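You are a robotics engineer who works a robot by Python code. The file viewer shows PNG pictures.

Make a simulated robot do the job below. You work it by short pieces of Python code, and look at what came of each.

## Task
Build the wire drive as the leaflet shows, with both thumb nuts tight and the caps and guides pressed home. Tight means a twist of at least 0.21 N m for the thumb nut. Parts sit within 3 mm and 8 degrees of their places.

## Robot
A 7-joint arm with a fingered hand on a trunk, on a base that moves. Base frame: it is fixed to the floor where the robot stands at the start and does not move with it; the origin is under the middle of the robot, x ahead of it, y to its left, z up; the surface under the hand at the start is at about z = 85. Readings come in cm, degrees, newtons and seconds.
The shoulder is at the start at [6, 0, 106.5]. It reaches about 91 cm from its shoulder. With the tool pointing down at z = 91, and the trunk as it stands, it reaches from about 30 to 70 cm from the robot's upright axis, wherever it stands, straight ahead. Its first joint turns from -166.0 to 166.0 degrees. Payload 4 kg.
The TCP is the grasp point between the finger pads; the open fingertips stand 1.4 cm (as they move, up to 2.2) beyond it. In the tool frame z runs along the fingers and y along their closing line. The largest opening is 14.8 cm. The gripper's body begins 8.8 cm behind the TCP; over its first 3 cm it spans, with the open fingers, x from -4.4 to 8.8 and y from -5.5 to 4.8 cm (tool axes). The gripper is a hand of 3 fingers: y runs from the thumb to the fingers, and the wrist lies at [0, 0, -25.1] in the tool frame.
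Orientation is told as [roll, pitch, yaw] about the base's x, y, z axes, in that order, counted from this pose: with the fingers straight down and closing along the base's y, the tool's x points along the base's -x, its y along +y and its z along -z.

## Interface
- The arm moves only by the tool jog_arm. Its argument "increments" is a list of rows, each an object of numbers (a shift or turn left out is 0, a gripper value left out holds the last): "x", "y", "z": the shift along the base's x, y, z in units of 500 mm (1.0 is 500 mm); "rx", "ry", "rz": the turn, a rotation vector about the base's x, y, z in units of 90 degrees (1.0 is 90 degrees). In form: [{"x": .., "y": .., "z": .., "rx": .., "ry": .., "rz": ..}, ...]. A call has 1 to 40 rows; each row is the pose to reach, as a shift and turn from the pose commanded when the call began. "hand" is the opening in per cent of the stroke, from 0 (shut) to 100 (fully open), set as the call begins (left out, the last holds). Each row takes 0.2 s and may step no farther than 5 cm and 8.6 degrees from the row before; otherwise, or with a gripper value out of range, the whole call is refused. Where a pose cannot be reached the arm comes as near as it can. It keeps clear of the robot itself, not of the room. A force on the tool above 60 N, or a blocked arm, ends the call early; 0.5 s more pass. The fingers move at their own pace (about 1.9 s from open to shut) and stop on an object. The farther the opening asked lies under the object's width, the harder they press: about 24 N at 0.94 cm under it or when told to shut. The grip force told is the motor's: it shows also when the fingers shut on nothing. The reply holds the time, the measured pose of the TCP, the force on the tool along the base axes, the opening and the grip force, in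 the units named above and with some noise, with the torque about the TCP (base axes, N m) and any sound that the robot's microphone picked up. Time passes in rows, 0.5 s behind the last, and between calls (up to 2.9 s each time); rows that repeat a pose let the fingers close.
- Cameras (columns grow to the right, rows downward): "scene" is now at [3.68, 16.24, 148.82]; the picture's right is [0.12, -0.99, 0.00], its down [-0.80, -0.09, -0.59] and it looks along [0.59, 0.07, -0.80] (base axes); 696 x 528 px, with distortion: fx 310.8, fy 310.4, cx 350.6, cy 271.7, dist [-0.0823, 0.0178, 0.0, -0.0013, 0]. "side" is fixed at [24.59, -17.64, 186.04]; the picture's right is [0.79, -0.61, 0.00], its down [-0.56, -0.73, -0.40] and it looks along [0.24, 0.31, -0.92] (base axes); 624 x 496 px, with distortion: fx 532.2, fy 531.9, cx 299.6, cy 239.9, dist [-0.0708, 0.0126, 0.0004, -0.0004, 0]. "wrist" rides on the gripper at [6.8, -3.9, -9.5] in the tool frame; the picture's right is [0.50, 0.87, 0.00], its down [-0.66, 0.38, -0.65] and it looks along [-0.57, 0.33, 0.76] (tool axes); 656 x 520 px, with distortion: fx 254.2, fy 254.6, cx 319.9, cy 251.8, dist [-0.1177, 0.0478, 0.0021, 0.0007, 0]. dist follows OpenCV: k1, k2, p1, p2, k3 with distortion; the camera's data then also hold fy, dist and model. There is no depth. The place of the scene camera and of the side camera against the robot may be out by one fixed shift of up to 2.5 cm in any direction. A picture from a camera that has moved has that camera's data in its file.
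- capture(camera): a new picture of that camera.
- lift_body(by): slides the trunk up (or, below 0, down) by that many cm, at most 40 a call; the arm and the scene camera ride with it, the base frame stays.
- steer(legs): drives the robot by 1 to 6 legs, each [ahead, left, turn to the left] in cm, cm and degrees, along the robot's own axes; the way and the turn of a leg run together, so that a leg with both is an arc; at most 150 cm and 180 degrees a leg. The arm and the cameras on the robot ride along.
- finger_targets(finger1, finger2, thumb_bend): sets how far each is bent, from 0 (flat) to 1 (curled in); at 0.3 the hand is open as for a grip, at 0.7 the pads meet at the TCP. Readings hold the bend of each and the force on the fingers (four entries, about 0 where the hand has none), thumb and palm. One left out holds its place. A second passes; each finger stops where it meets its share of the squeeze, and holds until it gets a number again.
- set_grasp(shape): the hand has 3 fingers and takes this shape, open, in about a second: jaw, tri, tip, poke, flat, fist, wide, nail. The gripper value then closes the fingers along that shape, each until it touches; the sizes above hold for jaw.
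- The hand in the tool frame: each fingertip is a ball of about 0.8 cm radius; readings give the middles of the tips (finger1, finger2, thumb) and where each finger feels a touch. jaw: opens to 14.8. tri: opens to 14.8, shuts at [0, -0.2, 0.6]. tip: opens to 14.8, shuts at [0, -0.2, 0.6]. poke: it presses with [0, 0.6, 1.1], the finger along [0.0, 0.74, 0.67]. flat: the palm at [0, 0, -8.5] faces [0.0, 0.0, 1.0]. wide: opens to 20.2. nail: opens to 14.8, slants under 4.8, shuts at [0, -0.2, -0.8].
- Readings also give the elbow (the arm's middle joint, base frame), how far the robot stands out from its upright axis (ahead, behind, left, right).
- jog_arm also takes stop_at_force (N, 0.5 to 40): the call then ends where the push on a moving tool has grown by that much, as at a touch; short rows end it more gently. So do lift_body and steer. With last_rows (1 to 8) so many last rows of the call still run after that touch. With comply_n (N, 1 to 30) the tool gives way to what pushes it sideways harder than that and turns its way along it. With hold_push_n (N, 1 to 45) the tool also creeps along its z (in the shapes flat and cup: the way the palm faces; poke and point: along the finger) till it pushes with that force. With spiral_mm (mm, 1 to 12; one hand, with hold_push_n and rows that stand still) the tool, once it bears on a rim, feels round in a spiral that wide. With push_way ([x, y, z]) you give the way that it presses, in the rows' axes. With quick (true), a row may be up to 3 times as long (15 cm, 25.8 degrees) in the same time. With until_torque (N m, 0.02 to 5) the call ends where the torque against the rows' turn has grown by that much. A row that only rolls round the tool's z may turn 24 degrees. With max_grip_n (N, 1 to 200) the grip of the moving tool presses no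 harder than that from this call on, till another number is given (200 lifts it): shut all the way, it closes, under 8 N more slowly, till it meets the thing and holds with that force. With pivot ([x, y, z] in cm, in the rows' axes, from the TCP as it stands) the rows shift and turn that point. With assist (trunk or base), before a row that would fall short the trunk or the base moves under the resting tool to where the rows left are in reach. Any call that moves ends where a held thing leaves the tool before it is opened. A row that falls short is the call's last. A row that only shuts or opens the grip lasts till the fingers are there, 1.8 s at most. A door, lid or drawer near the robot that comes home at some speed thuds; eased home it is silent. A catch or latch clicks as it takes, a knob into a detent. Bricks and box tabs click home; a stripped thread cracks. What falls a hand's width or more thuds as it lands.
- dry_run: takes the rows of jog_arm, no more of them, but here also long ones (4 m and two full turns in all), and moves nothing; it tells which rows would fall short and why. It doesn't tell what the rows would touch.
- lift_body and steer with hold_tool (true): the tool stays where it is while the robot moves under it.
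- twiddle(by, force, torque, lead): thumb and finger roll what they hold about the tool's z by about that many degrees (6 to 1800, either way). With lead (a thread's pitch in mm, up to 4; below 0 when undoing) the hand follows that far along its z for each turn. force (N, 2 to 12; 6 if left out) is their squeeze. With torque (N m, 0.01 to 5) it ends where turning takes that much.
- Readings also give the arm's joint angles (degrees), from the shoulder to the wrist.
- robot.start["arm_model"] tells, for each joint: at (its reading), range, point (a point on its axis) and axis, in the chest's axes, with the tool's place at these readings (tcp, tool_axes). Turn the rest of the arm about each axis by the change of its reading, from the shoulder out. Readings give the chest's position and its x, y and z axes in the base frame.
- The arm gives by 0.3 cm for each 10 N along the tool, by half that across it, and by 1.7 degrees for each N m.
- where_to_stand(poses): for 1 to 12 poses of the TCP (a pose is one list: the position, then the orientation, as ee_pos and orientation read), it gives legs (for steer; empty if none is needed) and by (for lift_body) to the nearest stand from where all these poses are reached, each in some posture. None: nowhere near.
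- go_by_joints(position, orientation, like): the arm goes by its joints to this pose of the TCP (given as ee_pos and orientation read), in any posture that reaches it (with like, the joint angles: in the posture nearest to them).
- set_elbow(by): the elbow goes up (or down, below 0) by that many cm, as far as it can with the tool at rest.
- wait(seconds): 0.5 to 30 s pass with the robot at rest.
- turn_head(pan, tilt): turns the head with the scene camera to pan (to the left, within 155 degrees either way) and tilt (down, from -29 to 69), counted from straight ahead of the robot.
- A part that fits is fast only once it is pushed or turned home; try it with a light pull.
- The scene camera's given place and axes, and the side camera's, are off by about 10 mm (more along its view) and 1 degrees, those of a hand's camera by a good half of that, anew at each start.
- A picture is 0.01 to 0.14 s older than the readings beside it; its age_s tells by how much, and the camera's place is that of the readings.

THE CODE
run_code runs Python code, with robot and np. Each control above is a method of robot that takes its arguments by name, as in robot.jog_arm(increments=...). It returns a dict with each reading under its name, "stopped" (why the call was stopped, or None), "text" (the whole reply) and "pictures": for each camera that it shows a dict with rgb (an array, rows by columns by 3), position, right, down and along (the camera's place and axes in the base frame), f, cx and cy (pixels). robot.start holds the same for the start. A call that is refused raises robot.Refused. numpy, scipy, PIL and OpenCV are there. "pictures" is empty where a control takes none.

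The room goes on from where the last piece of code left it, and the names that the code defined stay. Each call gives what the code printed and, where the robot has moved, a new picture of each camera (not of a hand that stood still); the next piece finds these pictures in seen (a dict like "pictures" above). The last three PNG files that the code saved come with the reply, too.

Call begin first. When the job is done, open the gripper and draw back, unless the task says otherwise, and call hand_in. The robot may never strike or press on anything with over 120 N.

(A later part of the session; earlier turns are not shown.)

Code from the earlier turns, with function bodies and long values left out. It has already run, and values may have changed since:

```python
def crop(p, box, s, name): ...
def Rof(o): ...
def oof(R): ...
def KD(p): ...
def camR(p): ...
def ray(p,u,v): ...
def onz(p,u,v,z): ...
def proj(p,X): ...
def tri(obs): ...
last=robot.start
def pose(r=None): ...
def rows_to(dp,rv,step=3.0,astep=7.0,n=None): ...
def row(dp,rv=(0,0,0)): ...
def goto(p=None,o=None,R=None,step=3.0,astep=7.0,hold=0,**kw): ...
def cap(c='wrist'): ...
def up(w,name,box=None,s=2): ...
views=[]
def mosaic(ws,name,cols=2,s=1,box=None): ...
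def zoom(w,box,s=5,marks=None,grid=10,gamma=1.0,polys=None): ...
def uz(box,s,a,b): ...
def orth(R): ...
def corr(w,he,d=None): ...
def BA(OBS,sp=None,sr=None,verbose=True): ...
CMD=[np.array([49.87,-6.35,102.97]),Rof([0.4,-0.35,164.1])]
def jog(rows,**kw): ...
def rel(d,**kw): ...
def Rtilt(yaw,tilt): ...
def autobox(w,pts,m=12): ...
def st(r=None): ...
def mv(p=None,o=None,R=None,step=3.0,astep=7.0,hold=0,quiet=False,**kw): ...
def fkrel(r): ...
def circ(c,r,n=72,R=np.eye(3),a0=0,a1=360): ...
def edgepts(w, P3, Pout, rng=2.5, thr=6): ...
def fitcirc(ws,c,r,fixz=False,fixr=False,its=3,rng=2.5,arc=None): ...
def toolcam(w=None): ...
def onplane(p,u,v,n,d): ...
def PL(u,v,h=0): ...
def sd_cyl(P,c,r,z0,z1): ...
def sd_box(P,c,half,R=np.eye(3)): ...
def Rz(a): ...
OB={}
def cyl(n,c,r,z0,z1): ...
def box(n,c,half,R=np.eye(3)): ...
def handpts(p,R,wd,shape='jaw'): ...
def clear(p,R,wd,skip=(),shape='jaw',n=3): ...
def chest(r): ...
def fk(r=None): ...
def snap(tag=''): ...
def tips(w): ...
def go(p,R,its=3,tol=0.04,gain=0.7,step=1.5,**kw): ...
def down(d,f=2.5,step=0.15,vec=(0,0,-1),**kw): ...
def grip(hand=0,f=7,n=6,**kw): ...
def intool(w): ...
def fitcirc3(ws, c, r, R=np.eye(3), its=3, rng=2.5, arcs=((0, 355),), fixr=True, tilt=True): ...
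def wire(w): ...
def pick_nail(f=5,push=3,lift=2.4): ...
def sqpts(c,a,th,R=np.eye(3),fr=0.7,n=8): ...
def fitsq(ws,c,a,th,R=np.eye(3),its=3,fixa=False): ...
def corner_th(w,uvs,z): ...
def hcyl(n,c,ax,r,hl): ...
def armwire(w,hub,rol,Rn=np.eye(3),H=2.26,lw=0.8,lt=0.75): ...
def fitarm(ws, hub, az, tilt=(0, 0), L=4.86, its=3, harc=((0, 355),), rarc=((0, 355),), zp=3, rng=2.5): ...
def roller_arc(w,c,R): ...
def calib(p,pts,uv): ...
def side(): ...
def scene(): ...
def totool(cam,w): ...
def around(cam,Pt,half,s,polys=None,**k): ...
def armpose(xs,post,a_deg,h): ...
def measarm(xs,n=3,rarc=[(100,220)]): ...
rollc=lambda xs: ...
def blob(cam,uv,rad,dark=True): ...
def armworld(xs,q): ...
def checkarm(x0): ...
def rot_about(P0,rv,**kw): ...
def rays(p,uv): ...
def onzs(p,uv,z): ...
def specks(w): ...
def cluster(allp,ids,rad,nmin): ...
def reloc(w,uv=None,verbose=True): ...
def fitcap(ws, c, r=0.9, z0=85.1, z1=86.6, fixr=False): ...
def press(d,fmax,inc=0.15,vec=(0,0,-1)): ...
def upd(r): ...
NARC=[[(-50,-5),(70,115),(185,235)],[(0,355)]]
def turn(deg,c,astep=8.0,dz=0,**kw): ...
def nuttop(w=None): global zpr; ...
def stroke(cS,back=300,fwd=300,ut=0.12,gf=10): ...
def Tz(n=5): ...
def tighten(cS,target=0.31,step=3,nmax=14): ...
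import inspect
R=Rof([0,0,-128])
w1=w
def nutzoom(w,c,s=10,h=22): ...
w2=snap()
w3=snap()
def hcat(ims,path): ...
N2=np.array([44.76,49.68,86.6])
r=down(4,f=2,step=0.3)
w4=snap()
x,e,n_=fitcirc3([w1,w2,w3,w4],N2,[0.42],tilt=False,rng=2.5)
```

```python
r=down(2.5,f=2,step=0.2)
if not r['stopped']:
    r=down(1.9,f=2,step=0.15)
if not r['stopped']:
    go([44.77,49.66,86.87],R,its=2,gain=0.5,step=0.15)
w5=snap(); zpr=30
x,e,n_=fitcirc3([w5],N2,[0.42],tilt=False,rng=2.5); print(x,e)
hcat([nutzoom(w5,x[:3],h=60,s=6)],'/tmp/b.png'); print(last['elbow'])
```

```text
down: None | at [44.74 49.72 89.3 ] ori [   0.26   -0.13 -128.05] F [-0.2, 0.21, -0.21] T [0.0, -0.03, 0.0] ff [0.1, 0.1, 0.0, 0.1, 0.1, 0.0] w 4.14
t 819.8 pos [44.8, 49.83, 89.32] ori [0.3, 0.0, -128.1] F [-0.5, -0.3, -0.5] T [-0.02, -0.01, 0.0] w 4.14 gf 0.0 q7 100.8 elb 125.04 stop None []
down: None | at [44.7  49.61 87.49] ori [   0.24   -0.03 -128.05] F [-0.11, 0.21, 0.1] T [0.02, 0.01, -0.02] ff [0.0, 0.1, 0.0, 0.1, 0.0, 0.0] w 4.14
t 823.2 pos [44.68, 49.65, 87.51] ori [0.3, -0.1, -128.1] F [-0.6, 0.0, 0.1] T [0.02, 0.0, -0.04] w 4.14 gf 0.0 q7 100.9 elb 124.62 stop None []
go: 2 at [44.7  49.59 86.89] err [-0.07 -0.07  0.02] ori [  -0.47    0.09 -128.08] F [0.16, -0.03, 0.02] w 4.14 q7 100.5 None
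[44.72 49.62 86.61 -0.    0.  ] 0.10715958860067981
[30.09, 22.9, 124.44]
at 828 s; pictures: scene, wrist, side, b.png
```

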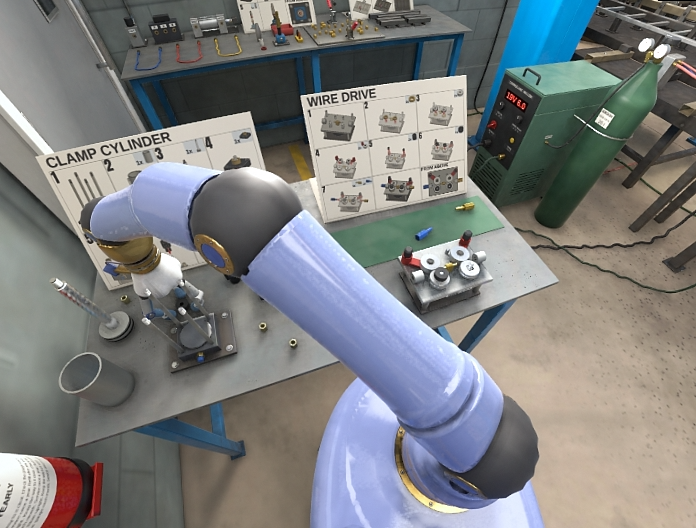

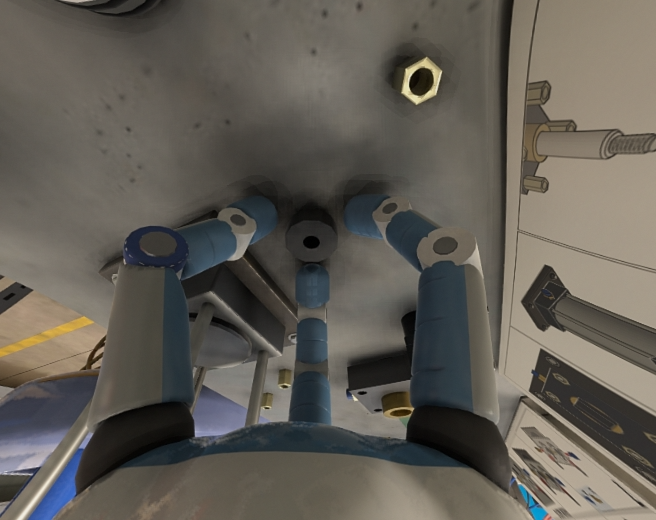

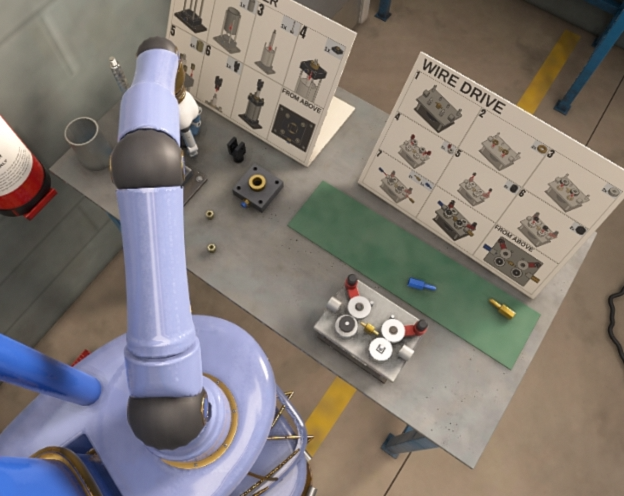

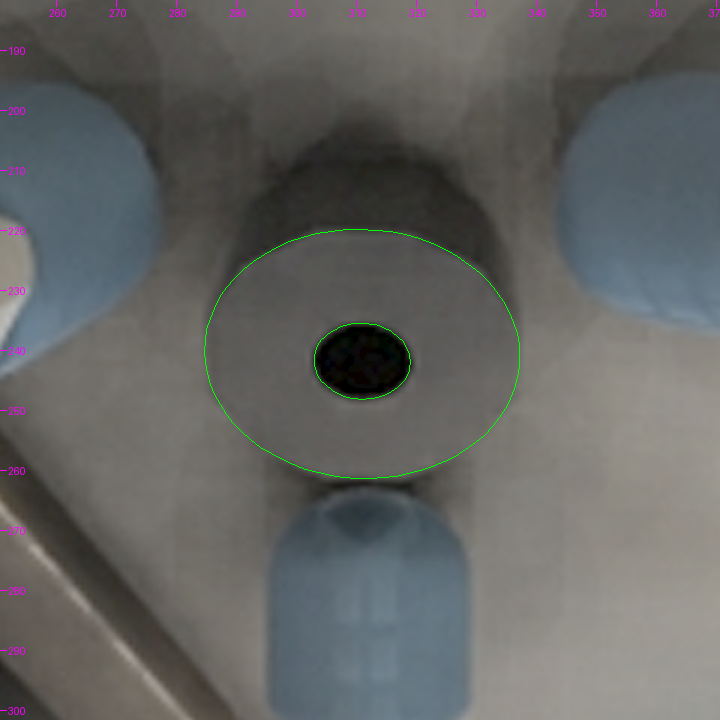

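```python
grip(0,9,n=8)
x,top=nuttop(); print(x,top)
rel([0,0,1.5],step=0.3)
w=snap(); x,top=nuttop(w); print(x,top,last['finger forces'])
q=intool(w)
hcat([around(q,x[:3],60,6,polys=[proj(q,circ(x[:3],1.375)),proj(q,circ(x[:3],.42))],gamma=0.6)],'/tmp/b.png')
```

```text
t 831.0 pos [44.85, 49.65, 86.98] ori [-0.5, 0.1, -128.1] F [0.1, 0.9, -0.4] T [0.0, -0.01, -0.03] w 2.58 gf 9.1 q7 100.5 elb 124.44 stop None ['mean force: [0.12, 0.04, 0.07]', 'touch: [[1.1, 0.67, 0.52], [-1.05, 0.74, 0.51], [0.06, -1.47, 0.47]]']
ff [7.9, 7.2, 0.0, 0.0, 7.0, 0.0] tips [[1.59, 0.86, 0.52], [-1.55, 0.88, 0.5], [-0.02, -2.03, 0.53]] bend [0.65, 0.65, 0.63]
[-0.03 -0.1   0.15 -0.   -0.  ] [44.6  49.63 86.75]
t 832.8 pos [44.8, 49.63, 88.35] ori [-0.5, 0.1, -128.1] F [0.7, -0.1, 0.6] T [0.03, 0.04, 0.0] w 2.55 gf 8.1 q7 100.3 elb 124.61 stop None ['touch: [[1.18, 0.6, 0.51], [-1.06, 0.62, 0.44], [0.02, -1.6, 0.5]]']
[-0.04 -0.1   0.2  -0.   -0.  ] [44.7  49.64 88.19] [7.5, 7.3, 0.0, 0.1, 7.9, 0.0]
at 833 s; pictures: scene, wrist, side, b.png
```

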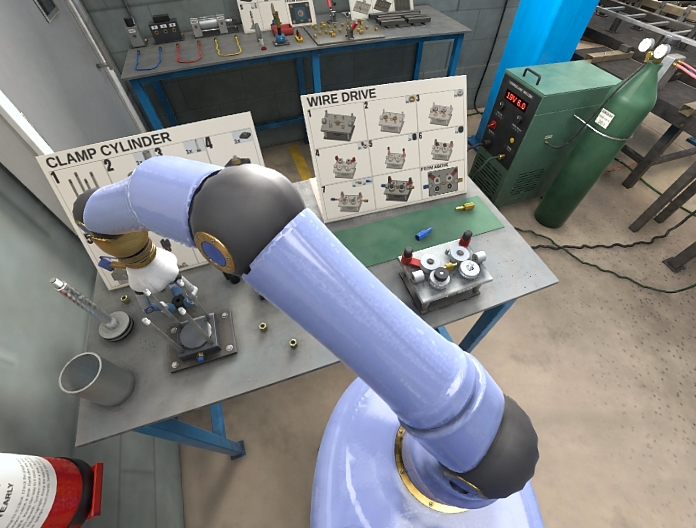

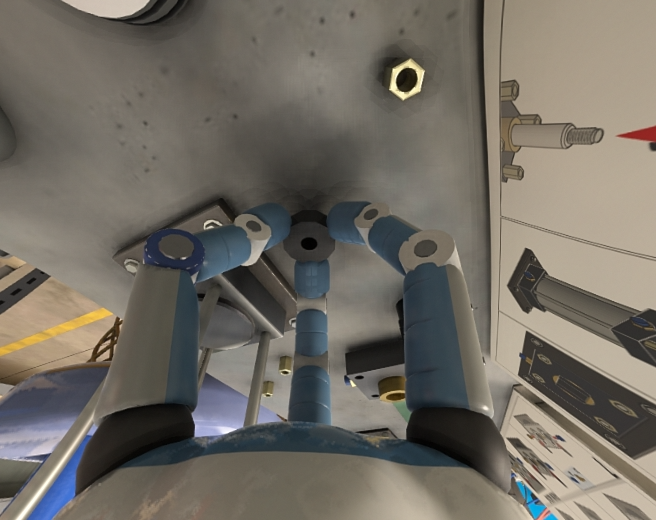

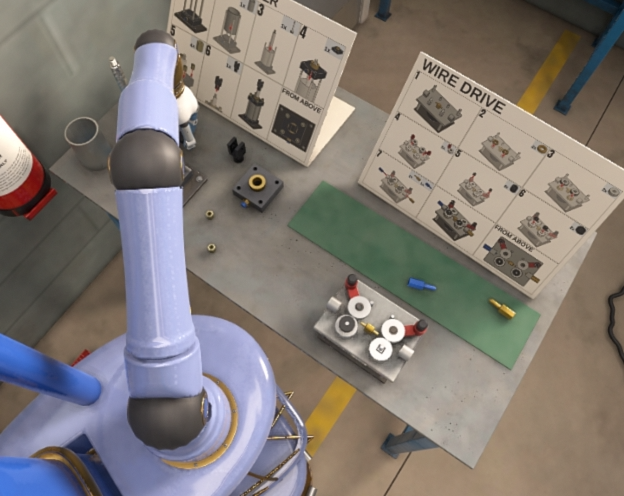

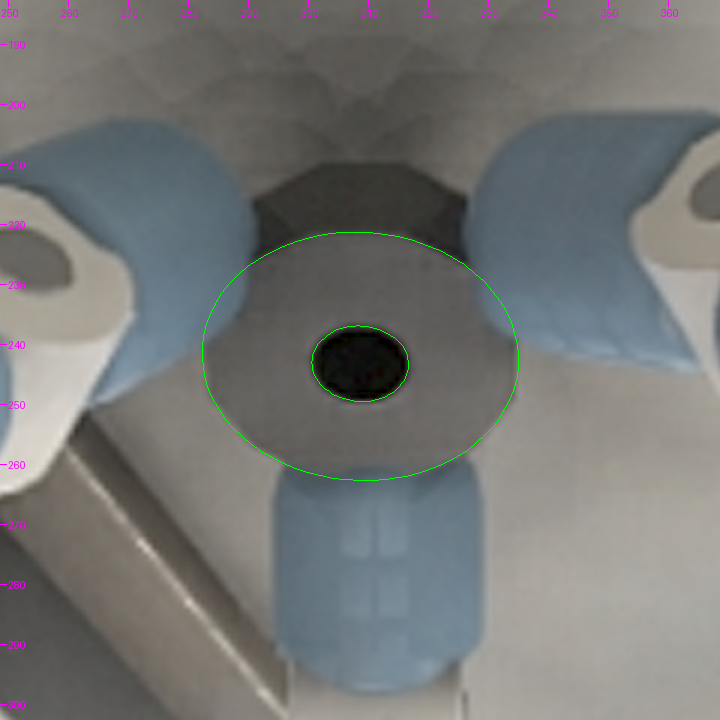

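```python
rel([0.15,0.05,7],step=0.7,stop_at_force=3)
assert not last['stopped']
rel([0,0,10.6],step=1.5)
mv([46,25,106],o=[0,0,-100],step=2.5,astep=5)
cS=PL(0,-3.5,0); print(cS)
mv([46,3,105],o=[0,0,-30],step=2.5,astep=6)
mv([cS[0],cS[1],103],o=[0,0,-10],step=2,astep=6)
w=snap(); print(nuttop(w))
zoom(w,(150,60,470,330),3.2,polys=wire(w) if isinstance(wire(w),list) else None).save('/tmp/a.png')
```

```text
t 836.5 pos [44.9, 49.7, 95.5] ori [-0.2, -0.3, -128.1] F [-0.3, -0.3, 0.7] T [-0.01, 0.02, 0.01] w 2.56 gf 9.3 q7 99.7 elb 126.42 stop None ['touch: [[1.17, 0.64, 0.46], [-1.11, 0.56, 0.54], [-0.04, -1.5, 0.57]]']
t 838.6 pos [44.86, 49.69, 105.92] ori [-0.1, -0.4, -128.0] F [0.4, -0.5, 0.1] T [-0.01, -0.01, 0.01] w 2.56 gf 9.1 q7 98.8 elb 126.79 stop None ['touch: [[1.19, 0.58, 0.6], [-1.17, 0.56, 0.43], [-0.03, -1.44, 0.44]]']
t 841.1 pos [45.73, 25.04, 105.94] ori [0.0, 0.2, -100.1] F [0.1, 0.2, -0.8] T [-0.05, -0.02, 0.0] w 2.55 gf 8.8 q7 49.6 elb 138.79 stop None ['touch: [[1.14, 0.66, 0.59], [-1.14, 0.71, 0.49], [0.01, -1.32, 0.55]]']
[ 46.4  -11.13  91.12]
t 843.8 pos [45.77, 2.8, 105.17] ori [0.1, 0.0, -29.9] F [0.1, 0.5, -0.8] T [0.02, 0.02, -0.01] w 2.57 gf 8.5 q7 -54.3 elb 139.64 stop None ['touch: [[1.2, 0.59, 0.58], [-1.13, 0.67, 0.5], [-0.07, -1.35, 0.51]]']
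t 845.7 pos [46.43, -11.26, 103.18] ori [-0.4, 0.2, -9.7] F [0.7, -0.1, -0.3] T [0.02, -0.01, 0.01] w 2.57 gf 8.7 q7 -99.0 elb 139.19 stop None ['touch: [[1.2, 0.64, 0.65], [-1.06, 0.69, 0.5], [-0.05, -1.37, 0.53]]']
(array([ 0.06, -0.05,  0.08,  0.  , -0.  ]), array([ 46.27, -11.34, 103.12]))
at 846 s; pictures: scene, wrist, side, a.png
```

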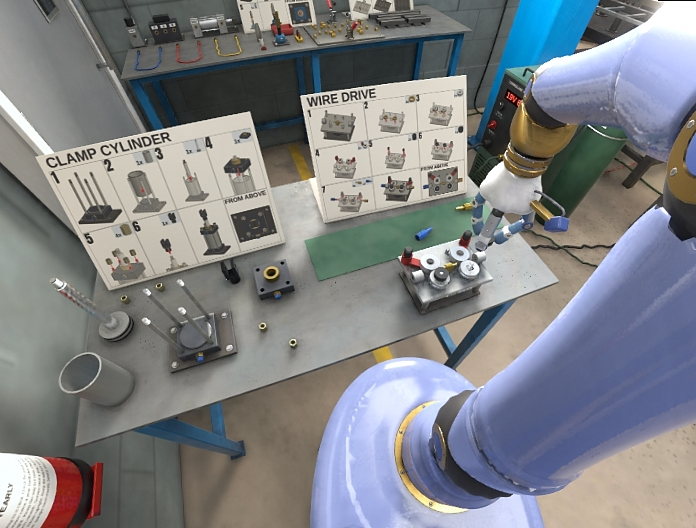

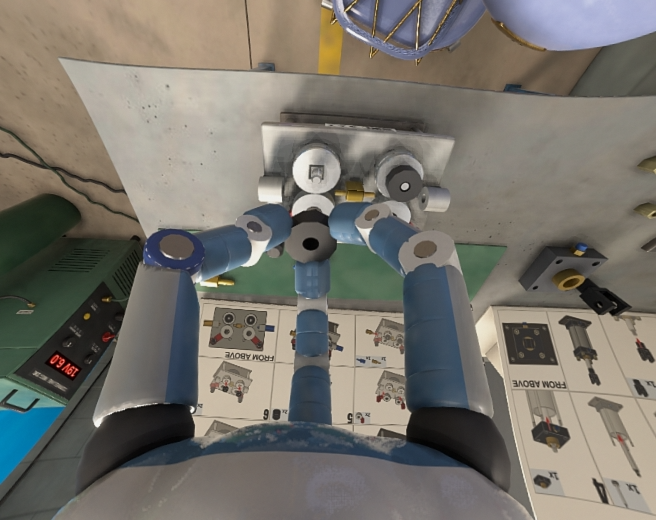

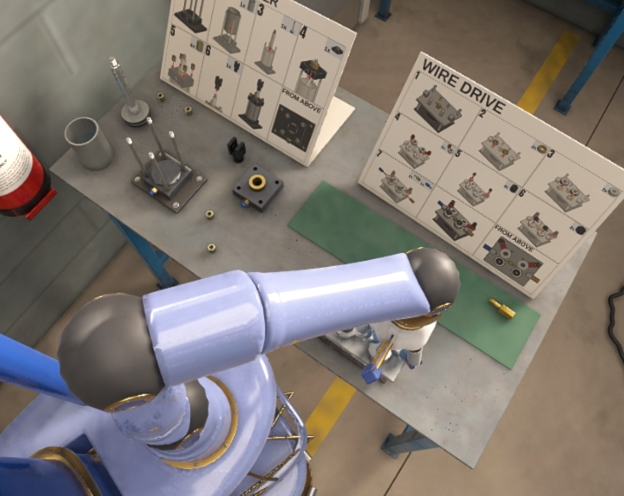

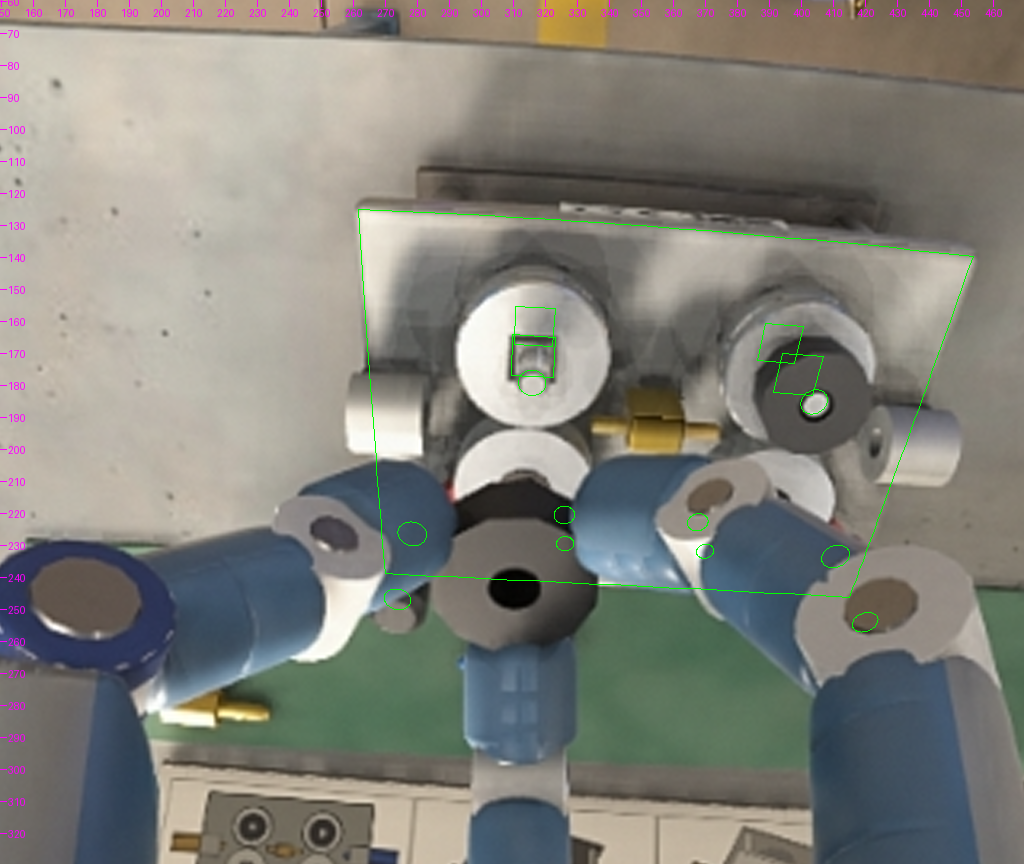

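```python
print(min([clear([cS[0],cS[1],95.2],Rof([0,0,y]),3.6,skip=('shR','roll1','roll2','ring1','ring2'),n=1)[0] for y in range(0,120,5)]))
print(min([clear([cS[0],cS[1],95.2],Rof([0,0,y]),3.6,skip=[k for k in OB if k!='nutL'],n=1)[0] for y in range(0,120,5)]))
R=Rof([0,0,42])
go([cS[0],cS[1],99],R,its=2)
w=snap(); q=intool(w); zpr=100
xn,e,n_=fitcirc3([q],np.array([-0.04,-0.08,0.19]),[1.375,0.42],arcs=NARC,tilt=False,rng=1.5); print(xn,e)
st_top=PL(0,-3.5,3.75)
hcat([around(w,st_top+[0,0,1],50,9,polys=wire(w)+[(proj(q,circ(xn[:3],1.375)),(255,255,0)),(proj(q,circ(xn[:3],.42)),(255,255,0))])],'/tmp/a.png')
```

```text
(0.2, 'bolt2')
(1.0, 'nutL')
go: 2 at [ 46.44 -11.13  99.03] err [0.04 0.   0.03] ori [ 0.15 -0.26 42.04] F [-0.33, -0.46, -0.17] w 2.65 q7 -152.6 None
[-0.09 -0.07  0.19 -0.   -0.  ] 0.19613582072011493
at 852 s; pictures: scene, wrist, side, a.png
```

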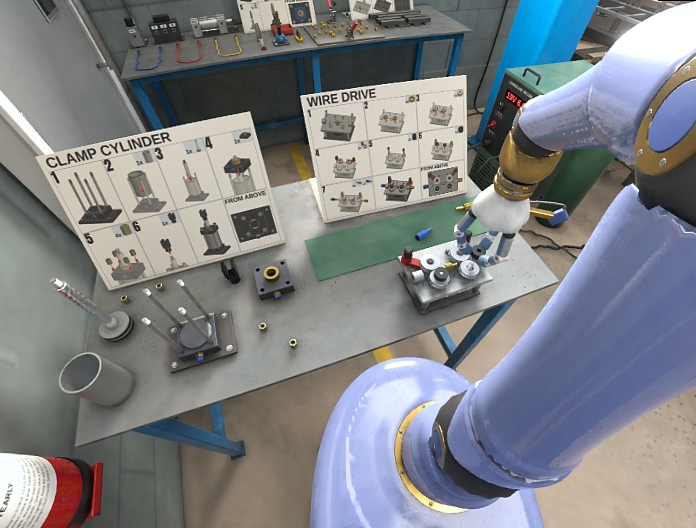

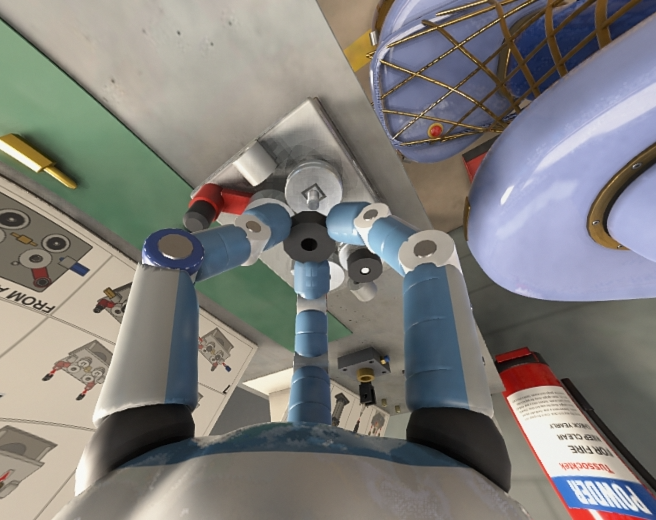

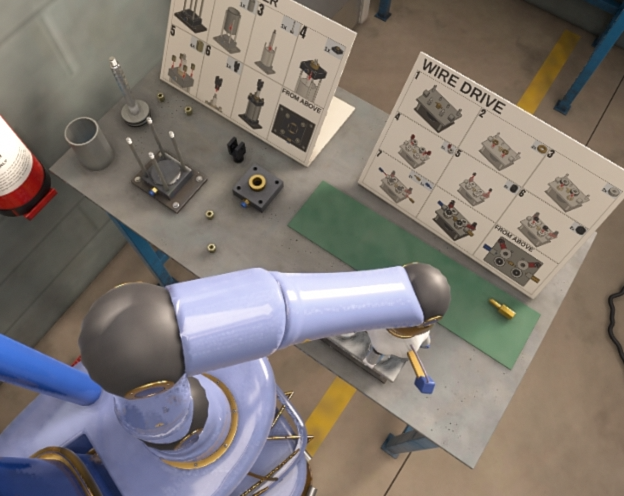

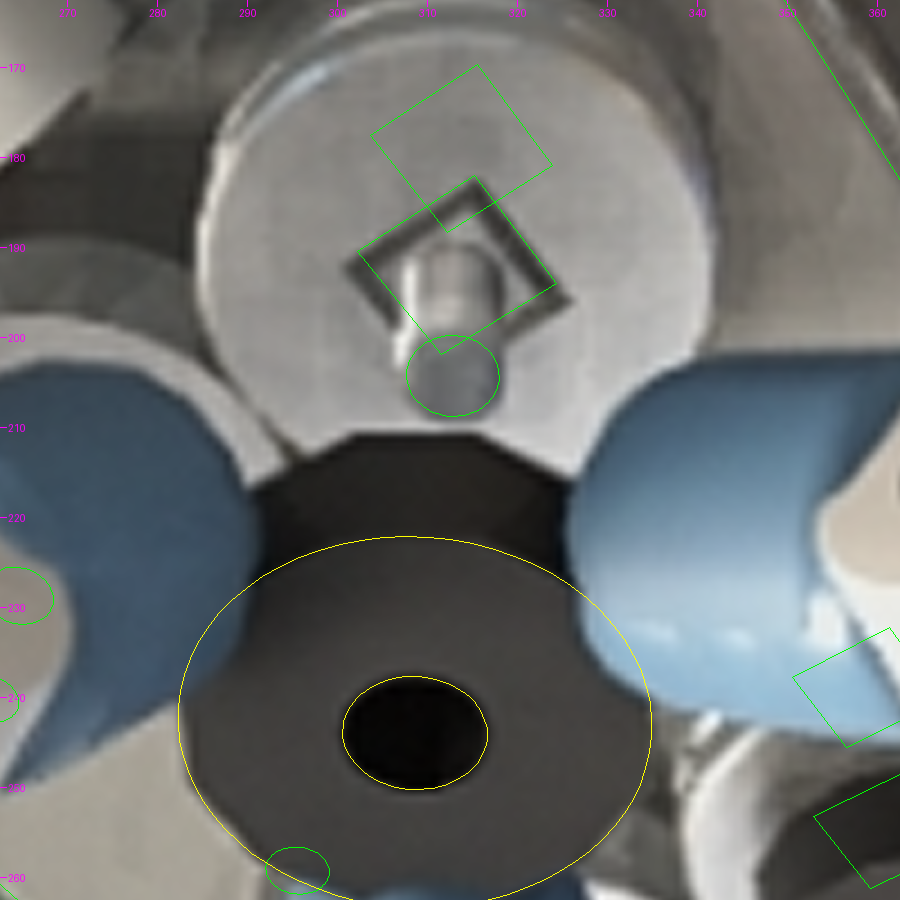

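```python
off=R@np.array([xn[0],xn[1],0]); tgt=np.array([cS[0]-off[0],cS[1]-off[1],97.0]); print(off,tgt)
go(tgt,R,its=3,gain=0.6,step=0.5)
print(nuttop())
r=down(1.8,f=3,step=0.06)
w=snap(); x,top=nuttop(w); print(x,top)
q=intool(w)
hcat([around(w,top,50,9,polys=[(proj(q,circ(x[:3],1.375)),(255,255,0)),(proj(q,circ(x[:3],.42)),(255,255,0))],gamma=0.7)],'/tmp/a.png')
```

```text
[0.11 0.01 0.  ] [ 46.28 -11.14  97.  ]
go: 3 at [ 46.29 -11.11  96.99] err [ 0.01  0.03 -0.01] ori [-0.16  0.15 42.13] F [0.21, 0.07, -0.16] w 2.67 q7 -152.7 None
(array([ 0.01, -0.09,  0.05, -0.  ,  0.  ]), array([ 46.34, -11.18,  96.94]))
TRUNK moved [-49.2, 9.8] 105.55678566649138
down: stopped in row 23: the force on the tool changed by as much as was asked; the commanded pose now lies on the row's line, as far along as the tool got | at [ 46.35 -11.05  95.65] ori [-0.2   0.05 41.96] F [0.52, 0.73, -0.39] T [0.0, 0.0, 0.0] ff [7.2, 7.5, 0.0, 0.0, 7.2, 0.0] w 2.57
t 862.6 pos [46.33, -11.1, 95.61] ori [-0.2, 0.2, 42.1] F [1.3, 0.4, -1.3] T [0.04, -0.01, -0.01] w 2.57 gf 9.2 q7 -153.1 elb 138.94 stop stopped in row 23: the force on the tool changed by as much as was asked; the commanded pose now lies on the row's line, as far along as the tool got ['touch: [[1.23, 0.54, 0.47], [-1.05, 0.74, 0.47], [-0.03, -1.44, 0.53]]', "stopped in row 23: the force on the tool changed by as much as was asked; the commanded pose now lies on the row's line, as far along as the tool got"]
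[-0.02 -0.09  0.15 -0.   -0.  ] [ 46.43 -11.11  95.5 ]
at 864 s; pictures: scene, wrist, side, a.png
```

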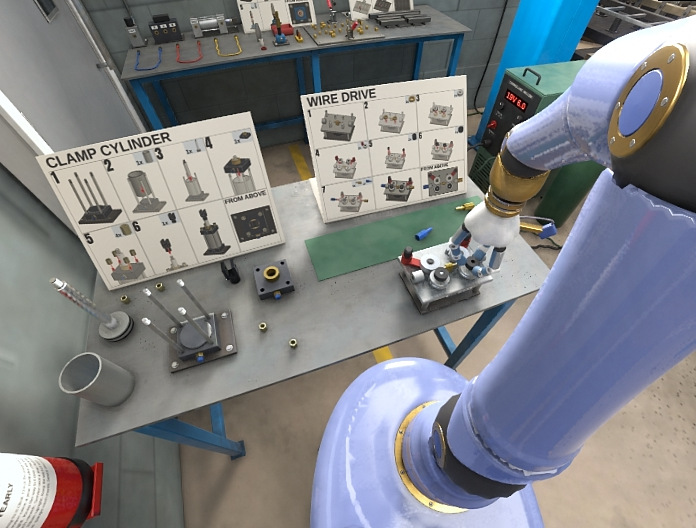

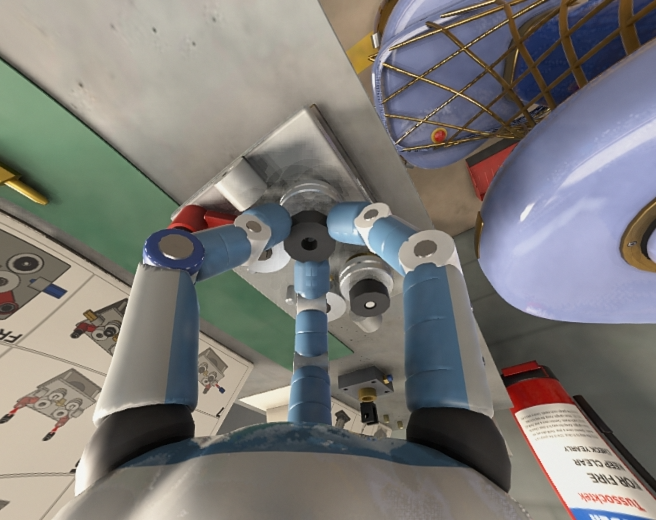

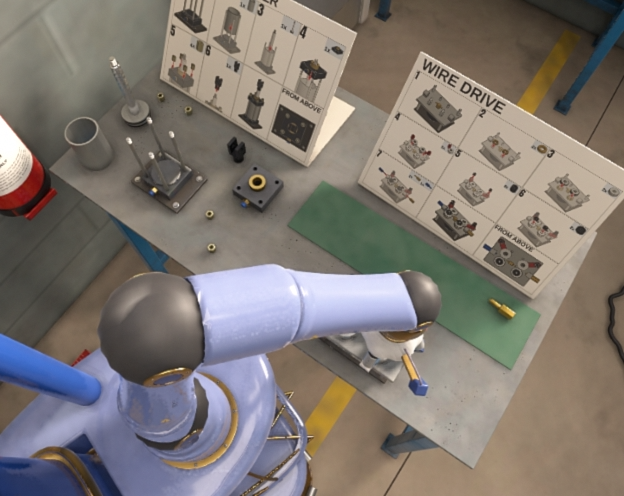

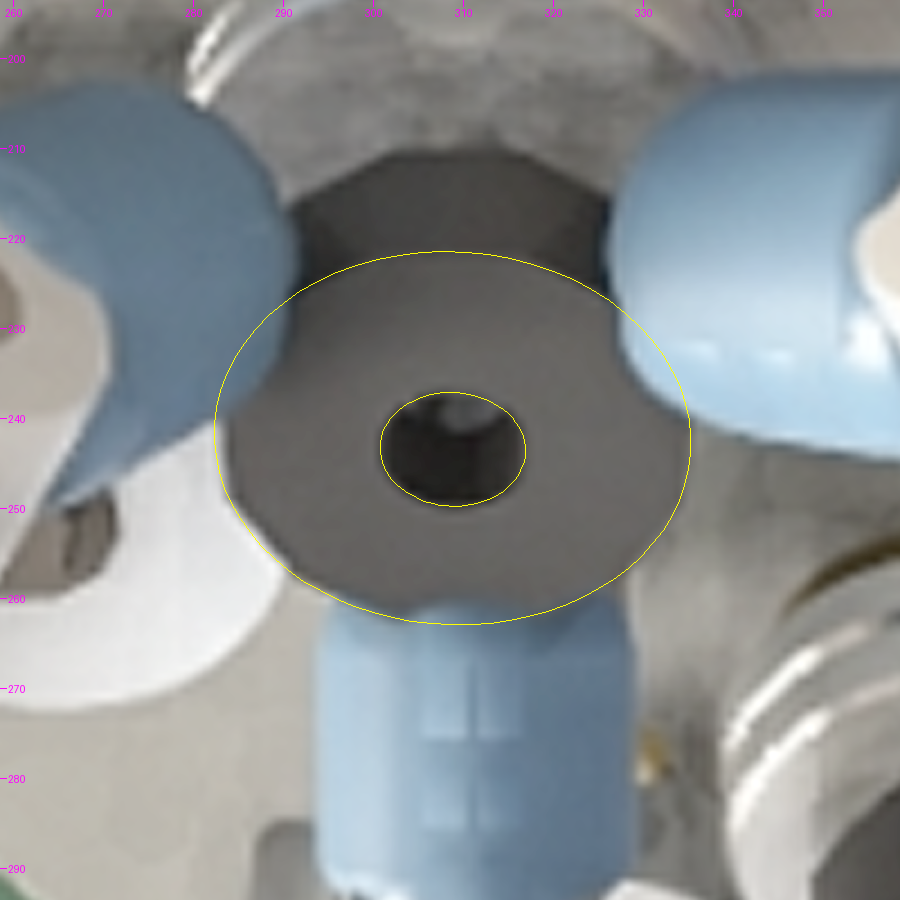

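```python
c=np.array([46.41,-11.11,0.])
r=turn(-290,c,hold_push_n=2,until_torque=0.15)
w=snap(); x,top=nuttop(w); print(x,top,last['finger forces'],last['mean force'])
q=intool(w)
hcat([around(w,top,50,9,polys=[(proj(q,circ(x[:3],1.375)),(255,255,0)),(proj(q,circ(x[:3],.42)),(255,255,0))],gamma=0.7)],'/tmp/a.png')
```

```text
turned -290.1 at [ 46.36 -11.16  95.49] dz -0.15
t 871.5 pos [46.32, -11.08, 95.5] ori [-0.1, 0.1, 112.0] F [-0.2, -0.3, 3.2] T [0.0, -0.04, 0.03] w 2.5 gf 8.8 q7 132.6 elb 138.9 stop None ['touch: [[1.06, 0.55, 0.46], [-1.2, 0.6, 0.46], [-0.02, -1.43, 0.49]]']
[-0.02 -0.08  0.09 -0.   -0.  ] [ 46.42 -11.11  95.4 ] [7.5, 8.0, 0.0, 0.0, 8.1, 0.0] [-0.22, -0.2, 2.91]
at 872 s; pictures: scene, wrist, side, a.png
```

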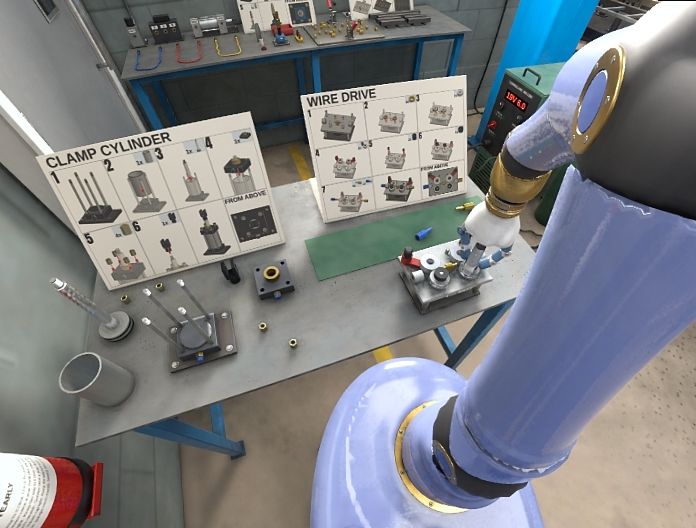

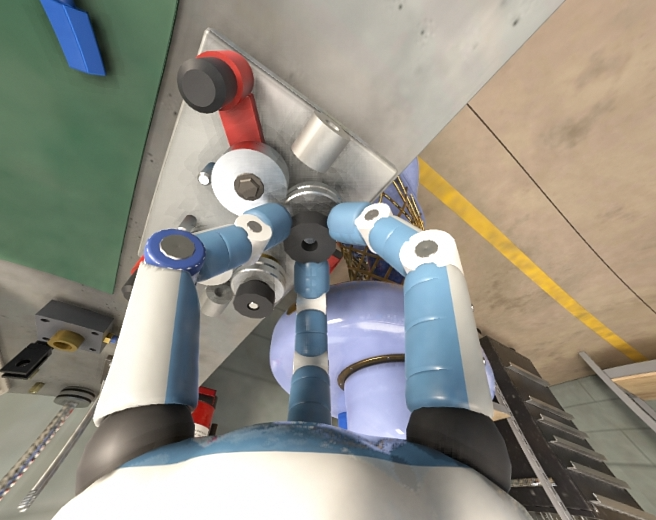

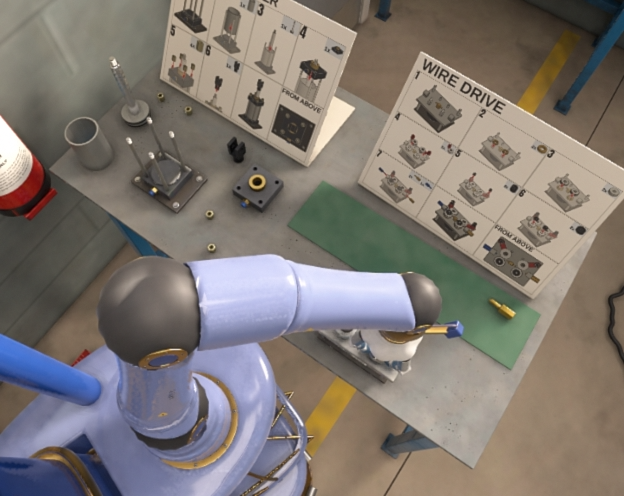

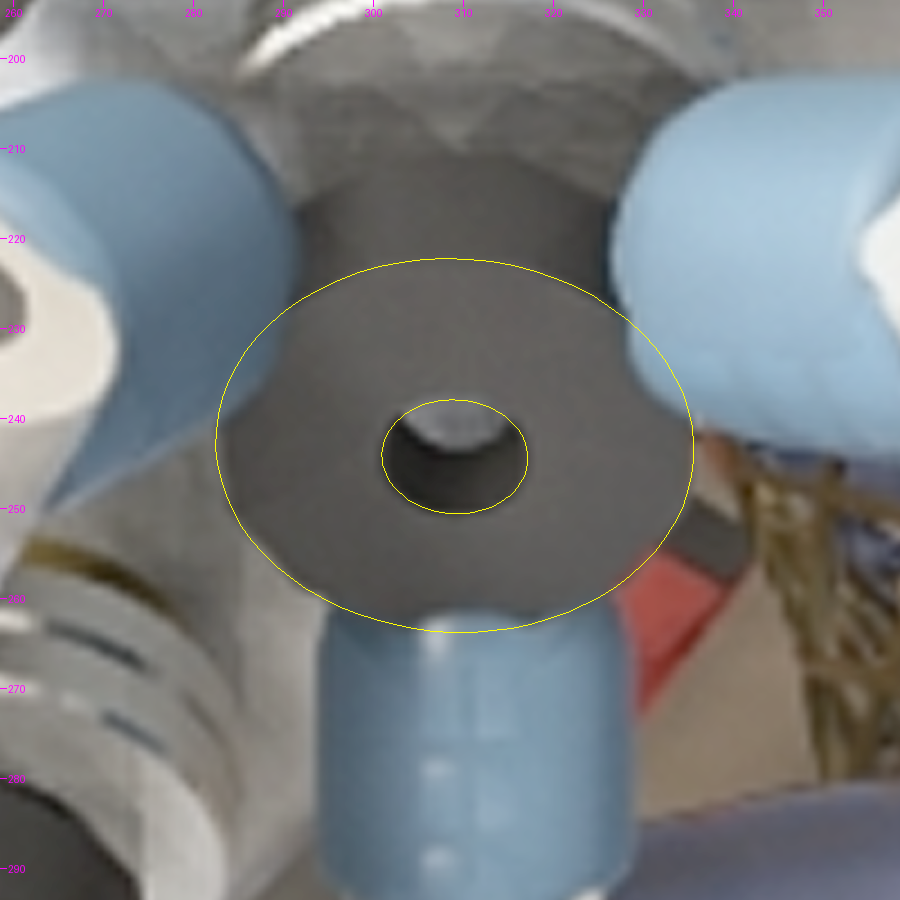

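```python
cS=np.array([46.41,-11.12,0.])
r=stroke(cS,back=288,fwd=300)
CMD[0][2]=fk()[0][2]
if not r['stopped']:
    r=stroke(cS,back=300,fwd=300)
    CMD[0][2]=fk()[0][2]
w=views[-1]; x,top=nuttop(w); q=intool(w)
hcat([around(w,top,50,9,polys=[(proj(q,circ(x[:3],1.375)),(255,255,0)),(proj(q,circ(x[:3],.42)),(255,255,0))],gamma=0.7)],'/tmp/a.png')
```

```text
turned 288.3 at [ 46.21 -11.18  95.64] dz -0.01
t 881.7 pos [46.26, -11.07, 95.75] ori [0.1, 0.0, 40.4] F [0.9, 0.7, 0.1] T [-0.01, 0.0, -0.02] w 3.62 gf 0.0 q7 -151.4 elb 138.82 stop None []
go: 1 at [ 46.34 -11.19  95.56] err [-0.07 -0.07  0.07] ori [-0.15  0.12 40.45] F [0.46, -0.1, 0.33] w 3.62 q7 -151.0 None
grip 2.42 [6.3, 6.7, 0.1, 0.0, 5.5, 0.0] [-0.36, 0.27, 0.02]
turned -299.9 at [ 46.43 -11.17  95.32] dz -0.23
t 894.1 pos [46.34, -11.13, 95.22] ori [0.0, -0.1, 100.6] F [0.4, -1.1, 0.5] T [-0.01, 0.03, 0.02] w 2.51 gf 7.4 q7 144.3 elb 138.94 stop None ['touch: [[1.11, 0.74, 0.62], [-1.31, 0.55, 0.65], [0.19, -1.43, 0.55]]']
nut [ 0.01 -0.02 -0.1   0.    0.  ] top [ 46.44 -11.21  95.42] T [0.03, 0.02, 0.02]
turned 300.1 at [ 46.44 -11.13  95.59] dz 0.03
t 904.7 pos [46.41, -11.26, 95.61] ori [-0.2, -0.1, 40.7] F [0.0, -0.1, 0.3] T [0.0, -0.01, 0.01] w 3.59 gf 0.0 q7 -150.6 elb 138.85 stop None []
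go: 1 at [ 46.39 -11.18  95.54] err [-0.02 -0.06  0.02] ori [-0.18 -0.04 40.54] F [-0.14, 0.39, 0.31] w 3.59 q7 -150.6 None
grip 2.41 [5.7, 6.7, 0.0, 0.0, 5.1, 0.0] [0.05, 0.66, 0.04]
turned -299.9 at [ 46.43 -11.12  95.35] dz -0.19
t 916.8 pos [46.34, -11.08, 95.4] ori [0.0, 0.1, 100.6] F [0.1, -0.3, 1.2] T [-0.03, 0.02, 0.03] w 2.5 gf 7.2 q7 145.9 elb 138.8 stop None ['touch: [[1.19, 0.67, 0.58], [-1.22, 0.61, 0.61], [0.07, -1.43, 0.53]]']
nut [ 0.04 -0.03  0.   -0.    0.  ] top [ 46.47 -11.18  95.4 ] T [0.0, 0.01, 0.01]
at 917 s; pictures: scene, wrist, side, a.png
```

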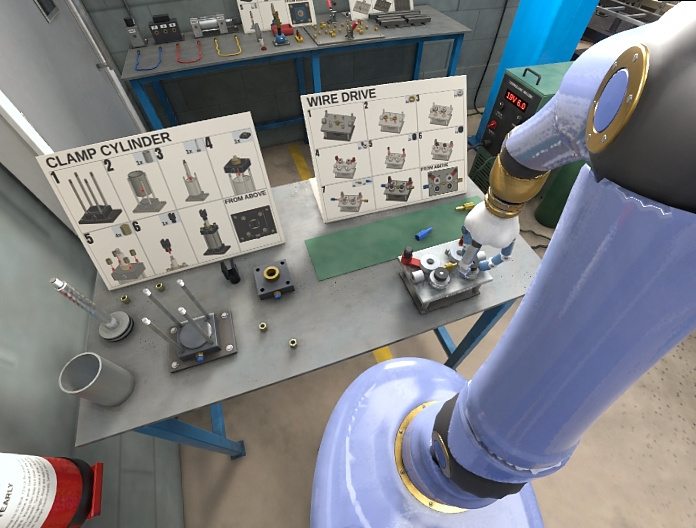

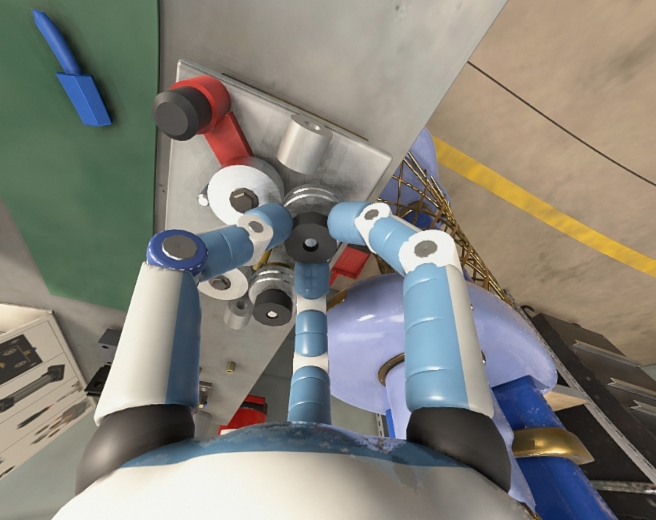

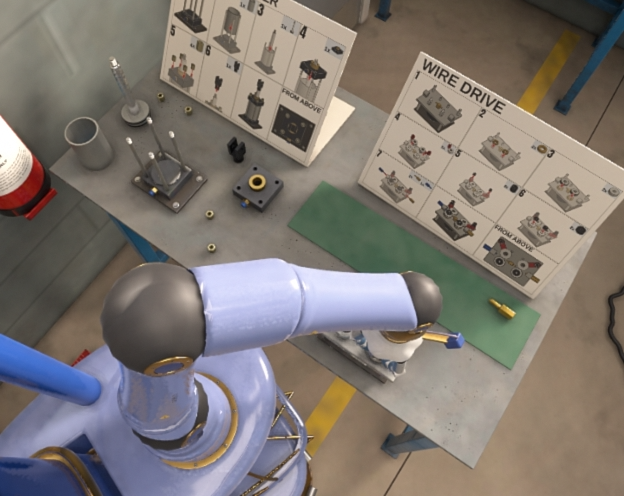

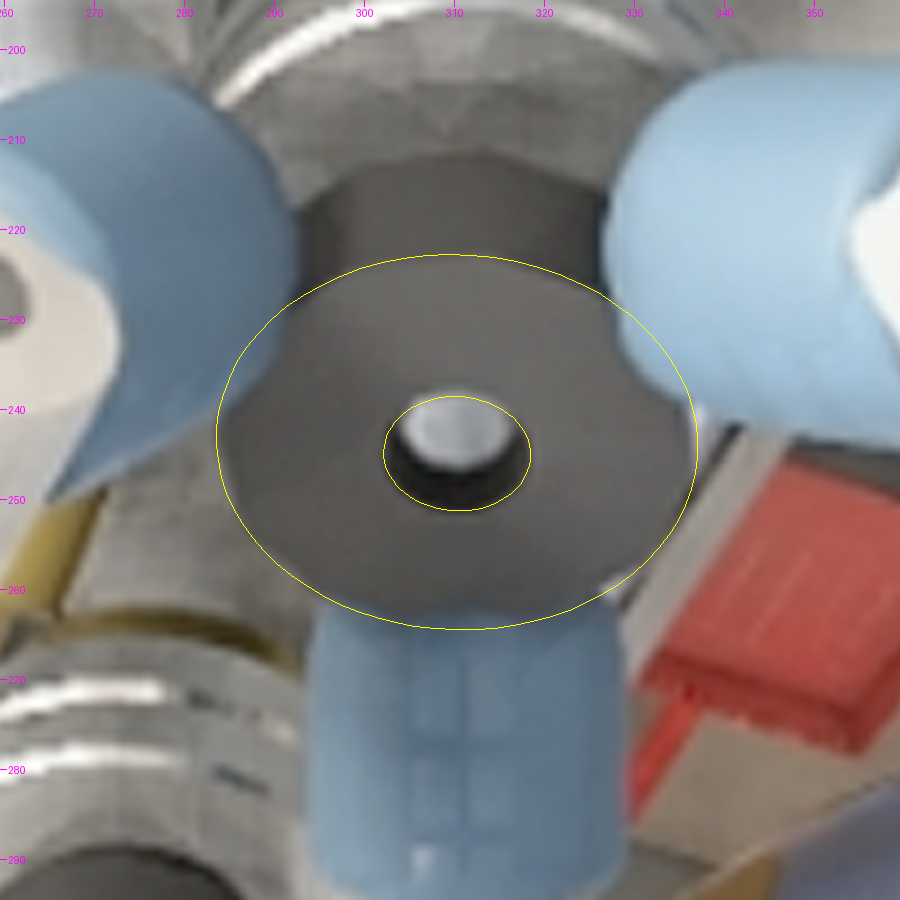

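```python
def stroke2(cS,z,back=300,fwd=300,ut=0.12,gf=10):
    jog([row([0,0,0])]*2,hand=24)
    rel([0,0,z+0.2-fk()[0][2]],quiet=True)
    turn(back,fk()[0].copy(),astep=8.4)
    p,R=fk(); yaw=oof(R)[2]
    go([cS[0],cS[1],z],Rof([0,0,yaw]),its=1,gain=0.5,step=0.3)
    jog([row([0,0,0])]*7,hand=0,max_grip_n=gf); print('grip',last['grip_width'],last['finger forces'],last['mean force'])
    r=turn(-fwd,np.array(cS,float),hold_push_n=1.5,until_torque=ut)
    x,top=nuttop(); print('nut',x,'top',top,'T',last['wrist_torque'])
    CMD[0][2]=fk()[0][2]
    return r
r=stroke2(cS,95.35)
w=views[-1]; x,top=nuttop(w); q=intool(w); ims=[around(w,top,40,8,gamma=0.7)]
if not r['stopped']:
    r=stroke2(cS,95.27)
    w=views[-1]; x,top=nuttop(w); ims+=[around(w,top,40,8,gamma=0.7)]
hcat(ims,'/tmp/a.png')
```

```text
turned 300.1 at [ 46.4  -11.16  95.51] dz 0.01
t 926.8 pos [46.37, -11.17, 95.46] ori [-0.1, -0.2, 40.8] F [0.3, 0.2, -0.1] T [0.03, -0.01, -0.01] w 3.49 gf 0.0 q7 -150.9 elb 138.97 stop None []
go: 1 at [ 46.39 -11.12  95.26] err [-0.02 -0.   -0.09] ori [-0.33  0.12 41.18] F [0.14, 0.0, -0.2] w 3.49 q7 -150.4 None
grip 2.33 [6.1, 7.0, 0.1, 0.0, 6.1, 0.0] [0.41, 0.39, 0.25]
turned -300.4 at [ 46.37 -11.09  95.04] dz -0.21
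t 939.2 pos [46.35, -11.13, 95.03] ori [-0.3, -0.1, 100.9] F [0.6, -0.2, 0.7] T [-0.01, 0.0, 0.01] w 2.36 gf 7.6 q7 145.4 elb 138.91 stop None ['touch: [[1.14, 0.71, 0.56], [-1.21, 0.64, 0.66], [0.07, -1.42, 0.48]]']
nut [ 0.03 -0.02 -0.1  -0.    0.  ] top [ 46.39 -11.12  95.14] T [-0.01, -0.03, 0.02]
turned 300.3 at [ 46.33 -11.11  95.44] dz -0.0
t 949.3 pos [46.27, -11.17, 95.4] ori [0.0, 0.3, 41.2] F [-0.1, 0.0, -0.6] T [0.04, -0.02, 0.0] w 3.52 gf 0.2 q7 -150.4 elb 138.6 stop None []
go: 1 at [ 46.32 -11.11  95.23] err [-0.09  0.01 -0.04] ori [-0.02  0.2  41.14] F [-0.22, 0.42, 0.09] w 3.52 q7 -150.3 None
grip 2.26 [7.1, 6.1, 0.0, 0.1, 7.1, 0.1] [0.17, -0.09, -0.11]
turned -294.3 at [ 46.52 -11.22  95.06] dz -0.21
t 962.6 pos [46.51, -11.19, 94.98] ori [-0.2, -0.2, 106.7] F [0.5, -1.0, 1.1] T [-0.02, -0.03, 0.12] w 2.26 gf 9.6 q7 139.5 elb 138.39 stop stopped in row 38: the torque grew by the amount asked; the commanded pose is now the measured one ['touch: [[1.12, 0.6, 0.56], [-1.25, 0.82, 0.49], [-0.11, -1.34, 0.59]]', 'stopped in row 38: the torque grew by the amount asked; the commanded pose is now the measured one']
nut [-0.29  0.11  0.14 -0.    0.  ] top [ 46.32 -11.01  94.92] T [-0.03, -0.03, 0.18]
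at 963 s; pictures: scene, wrist, side, a.png
```

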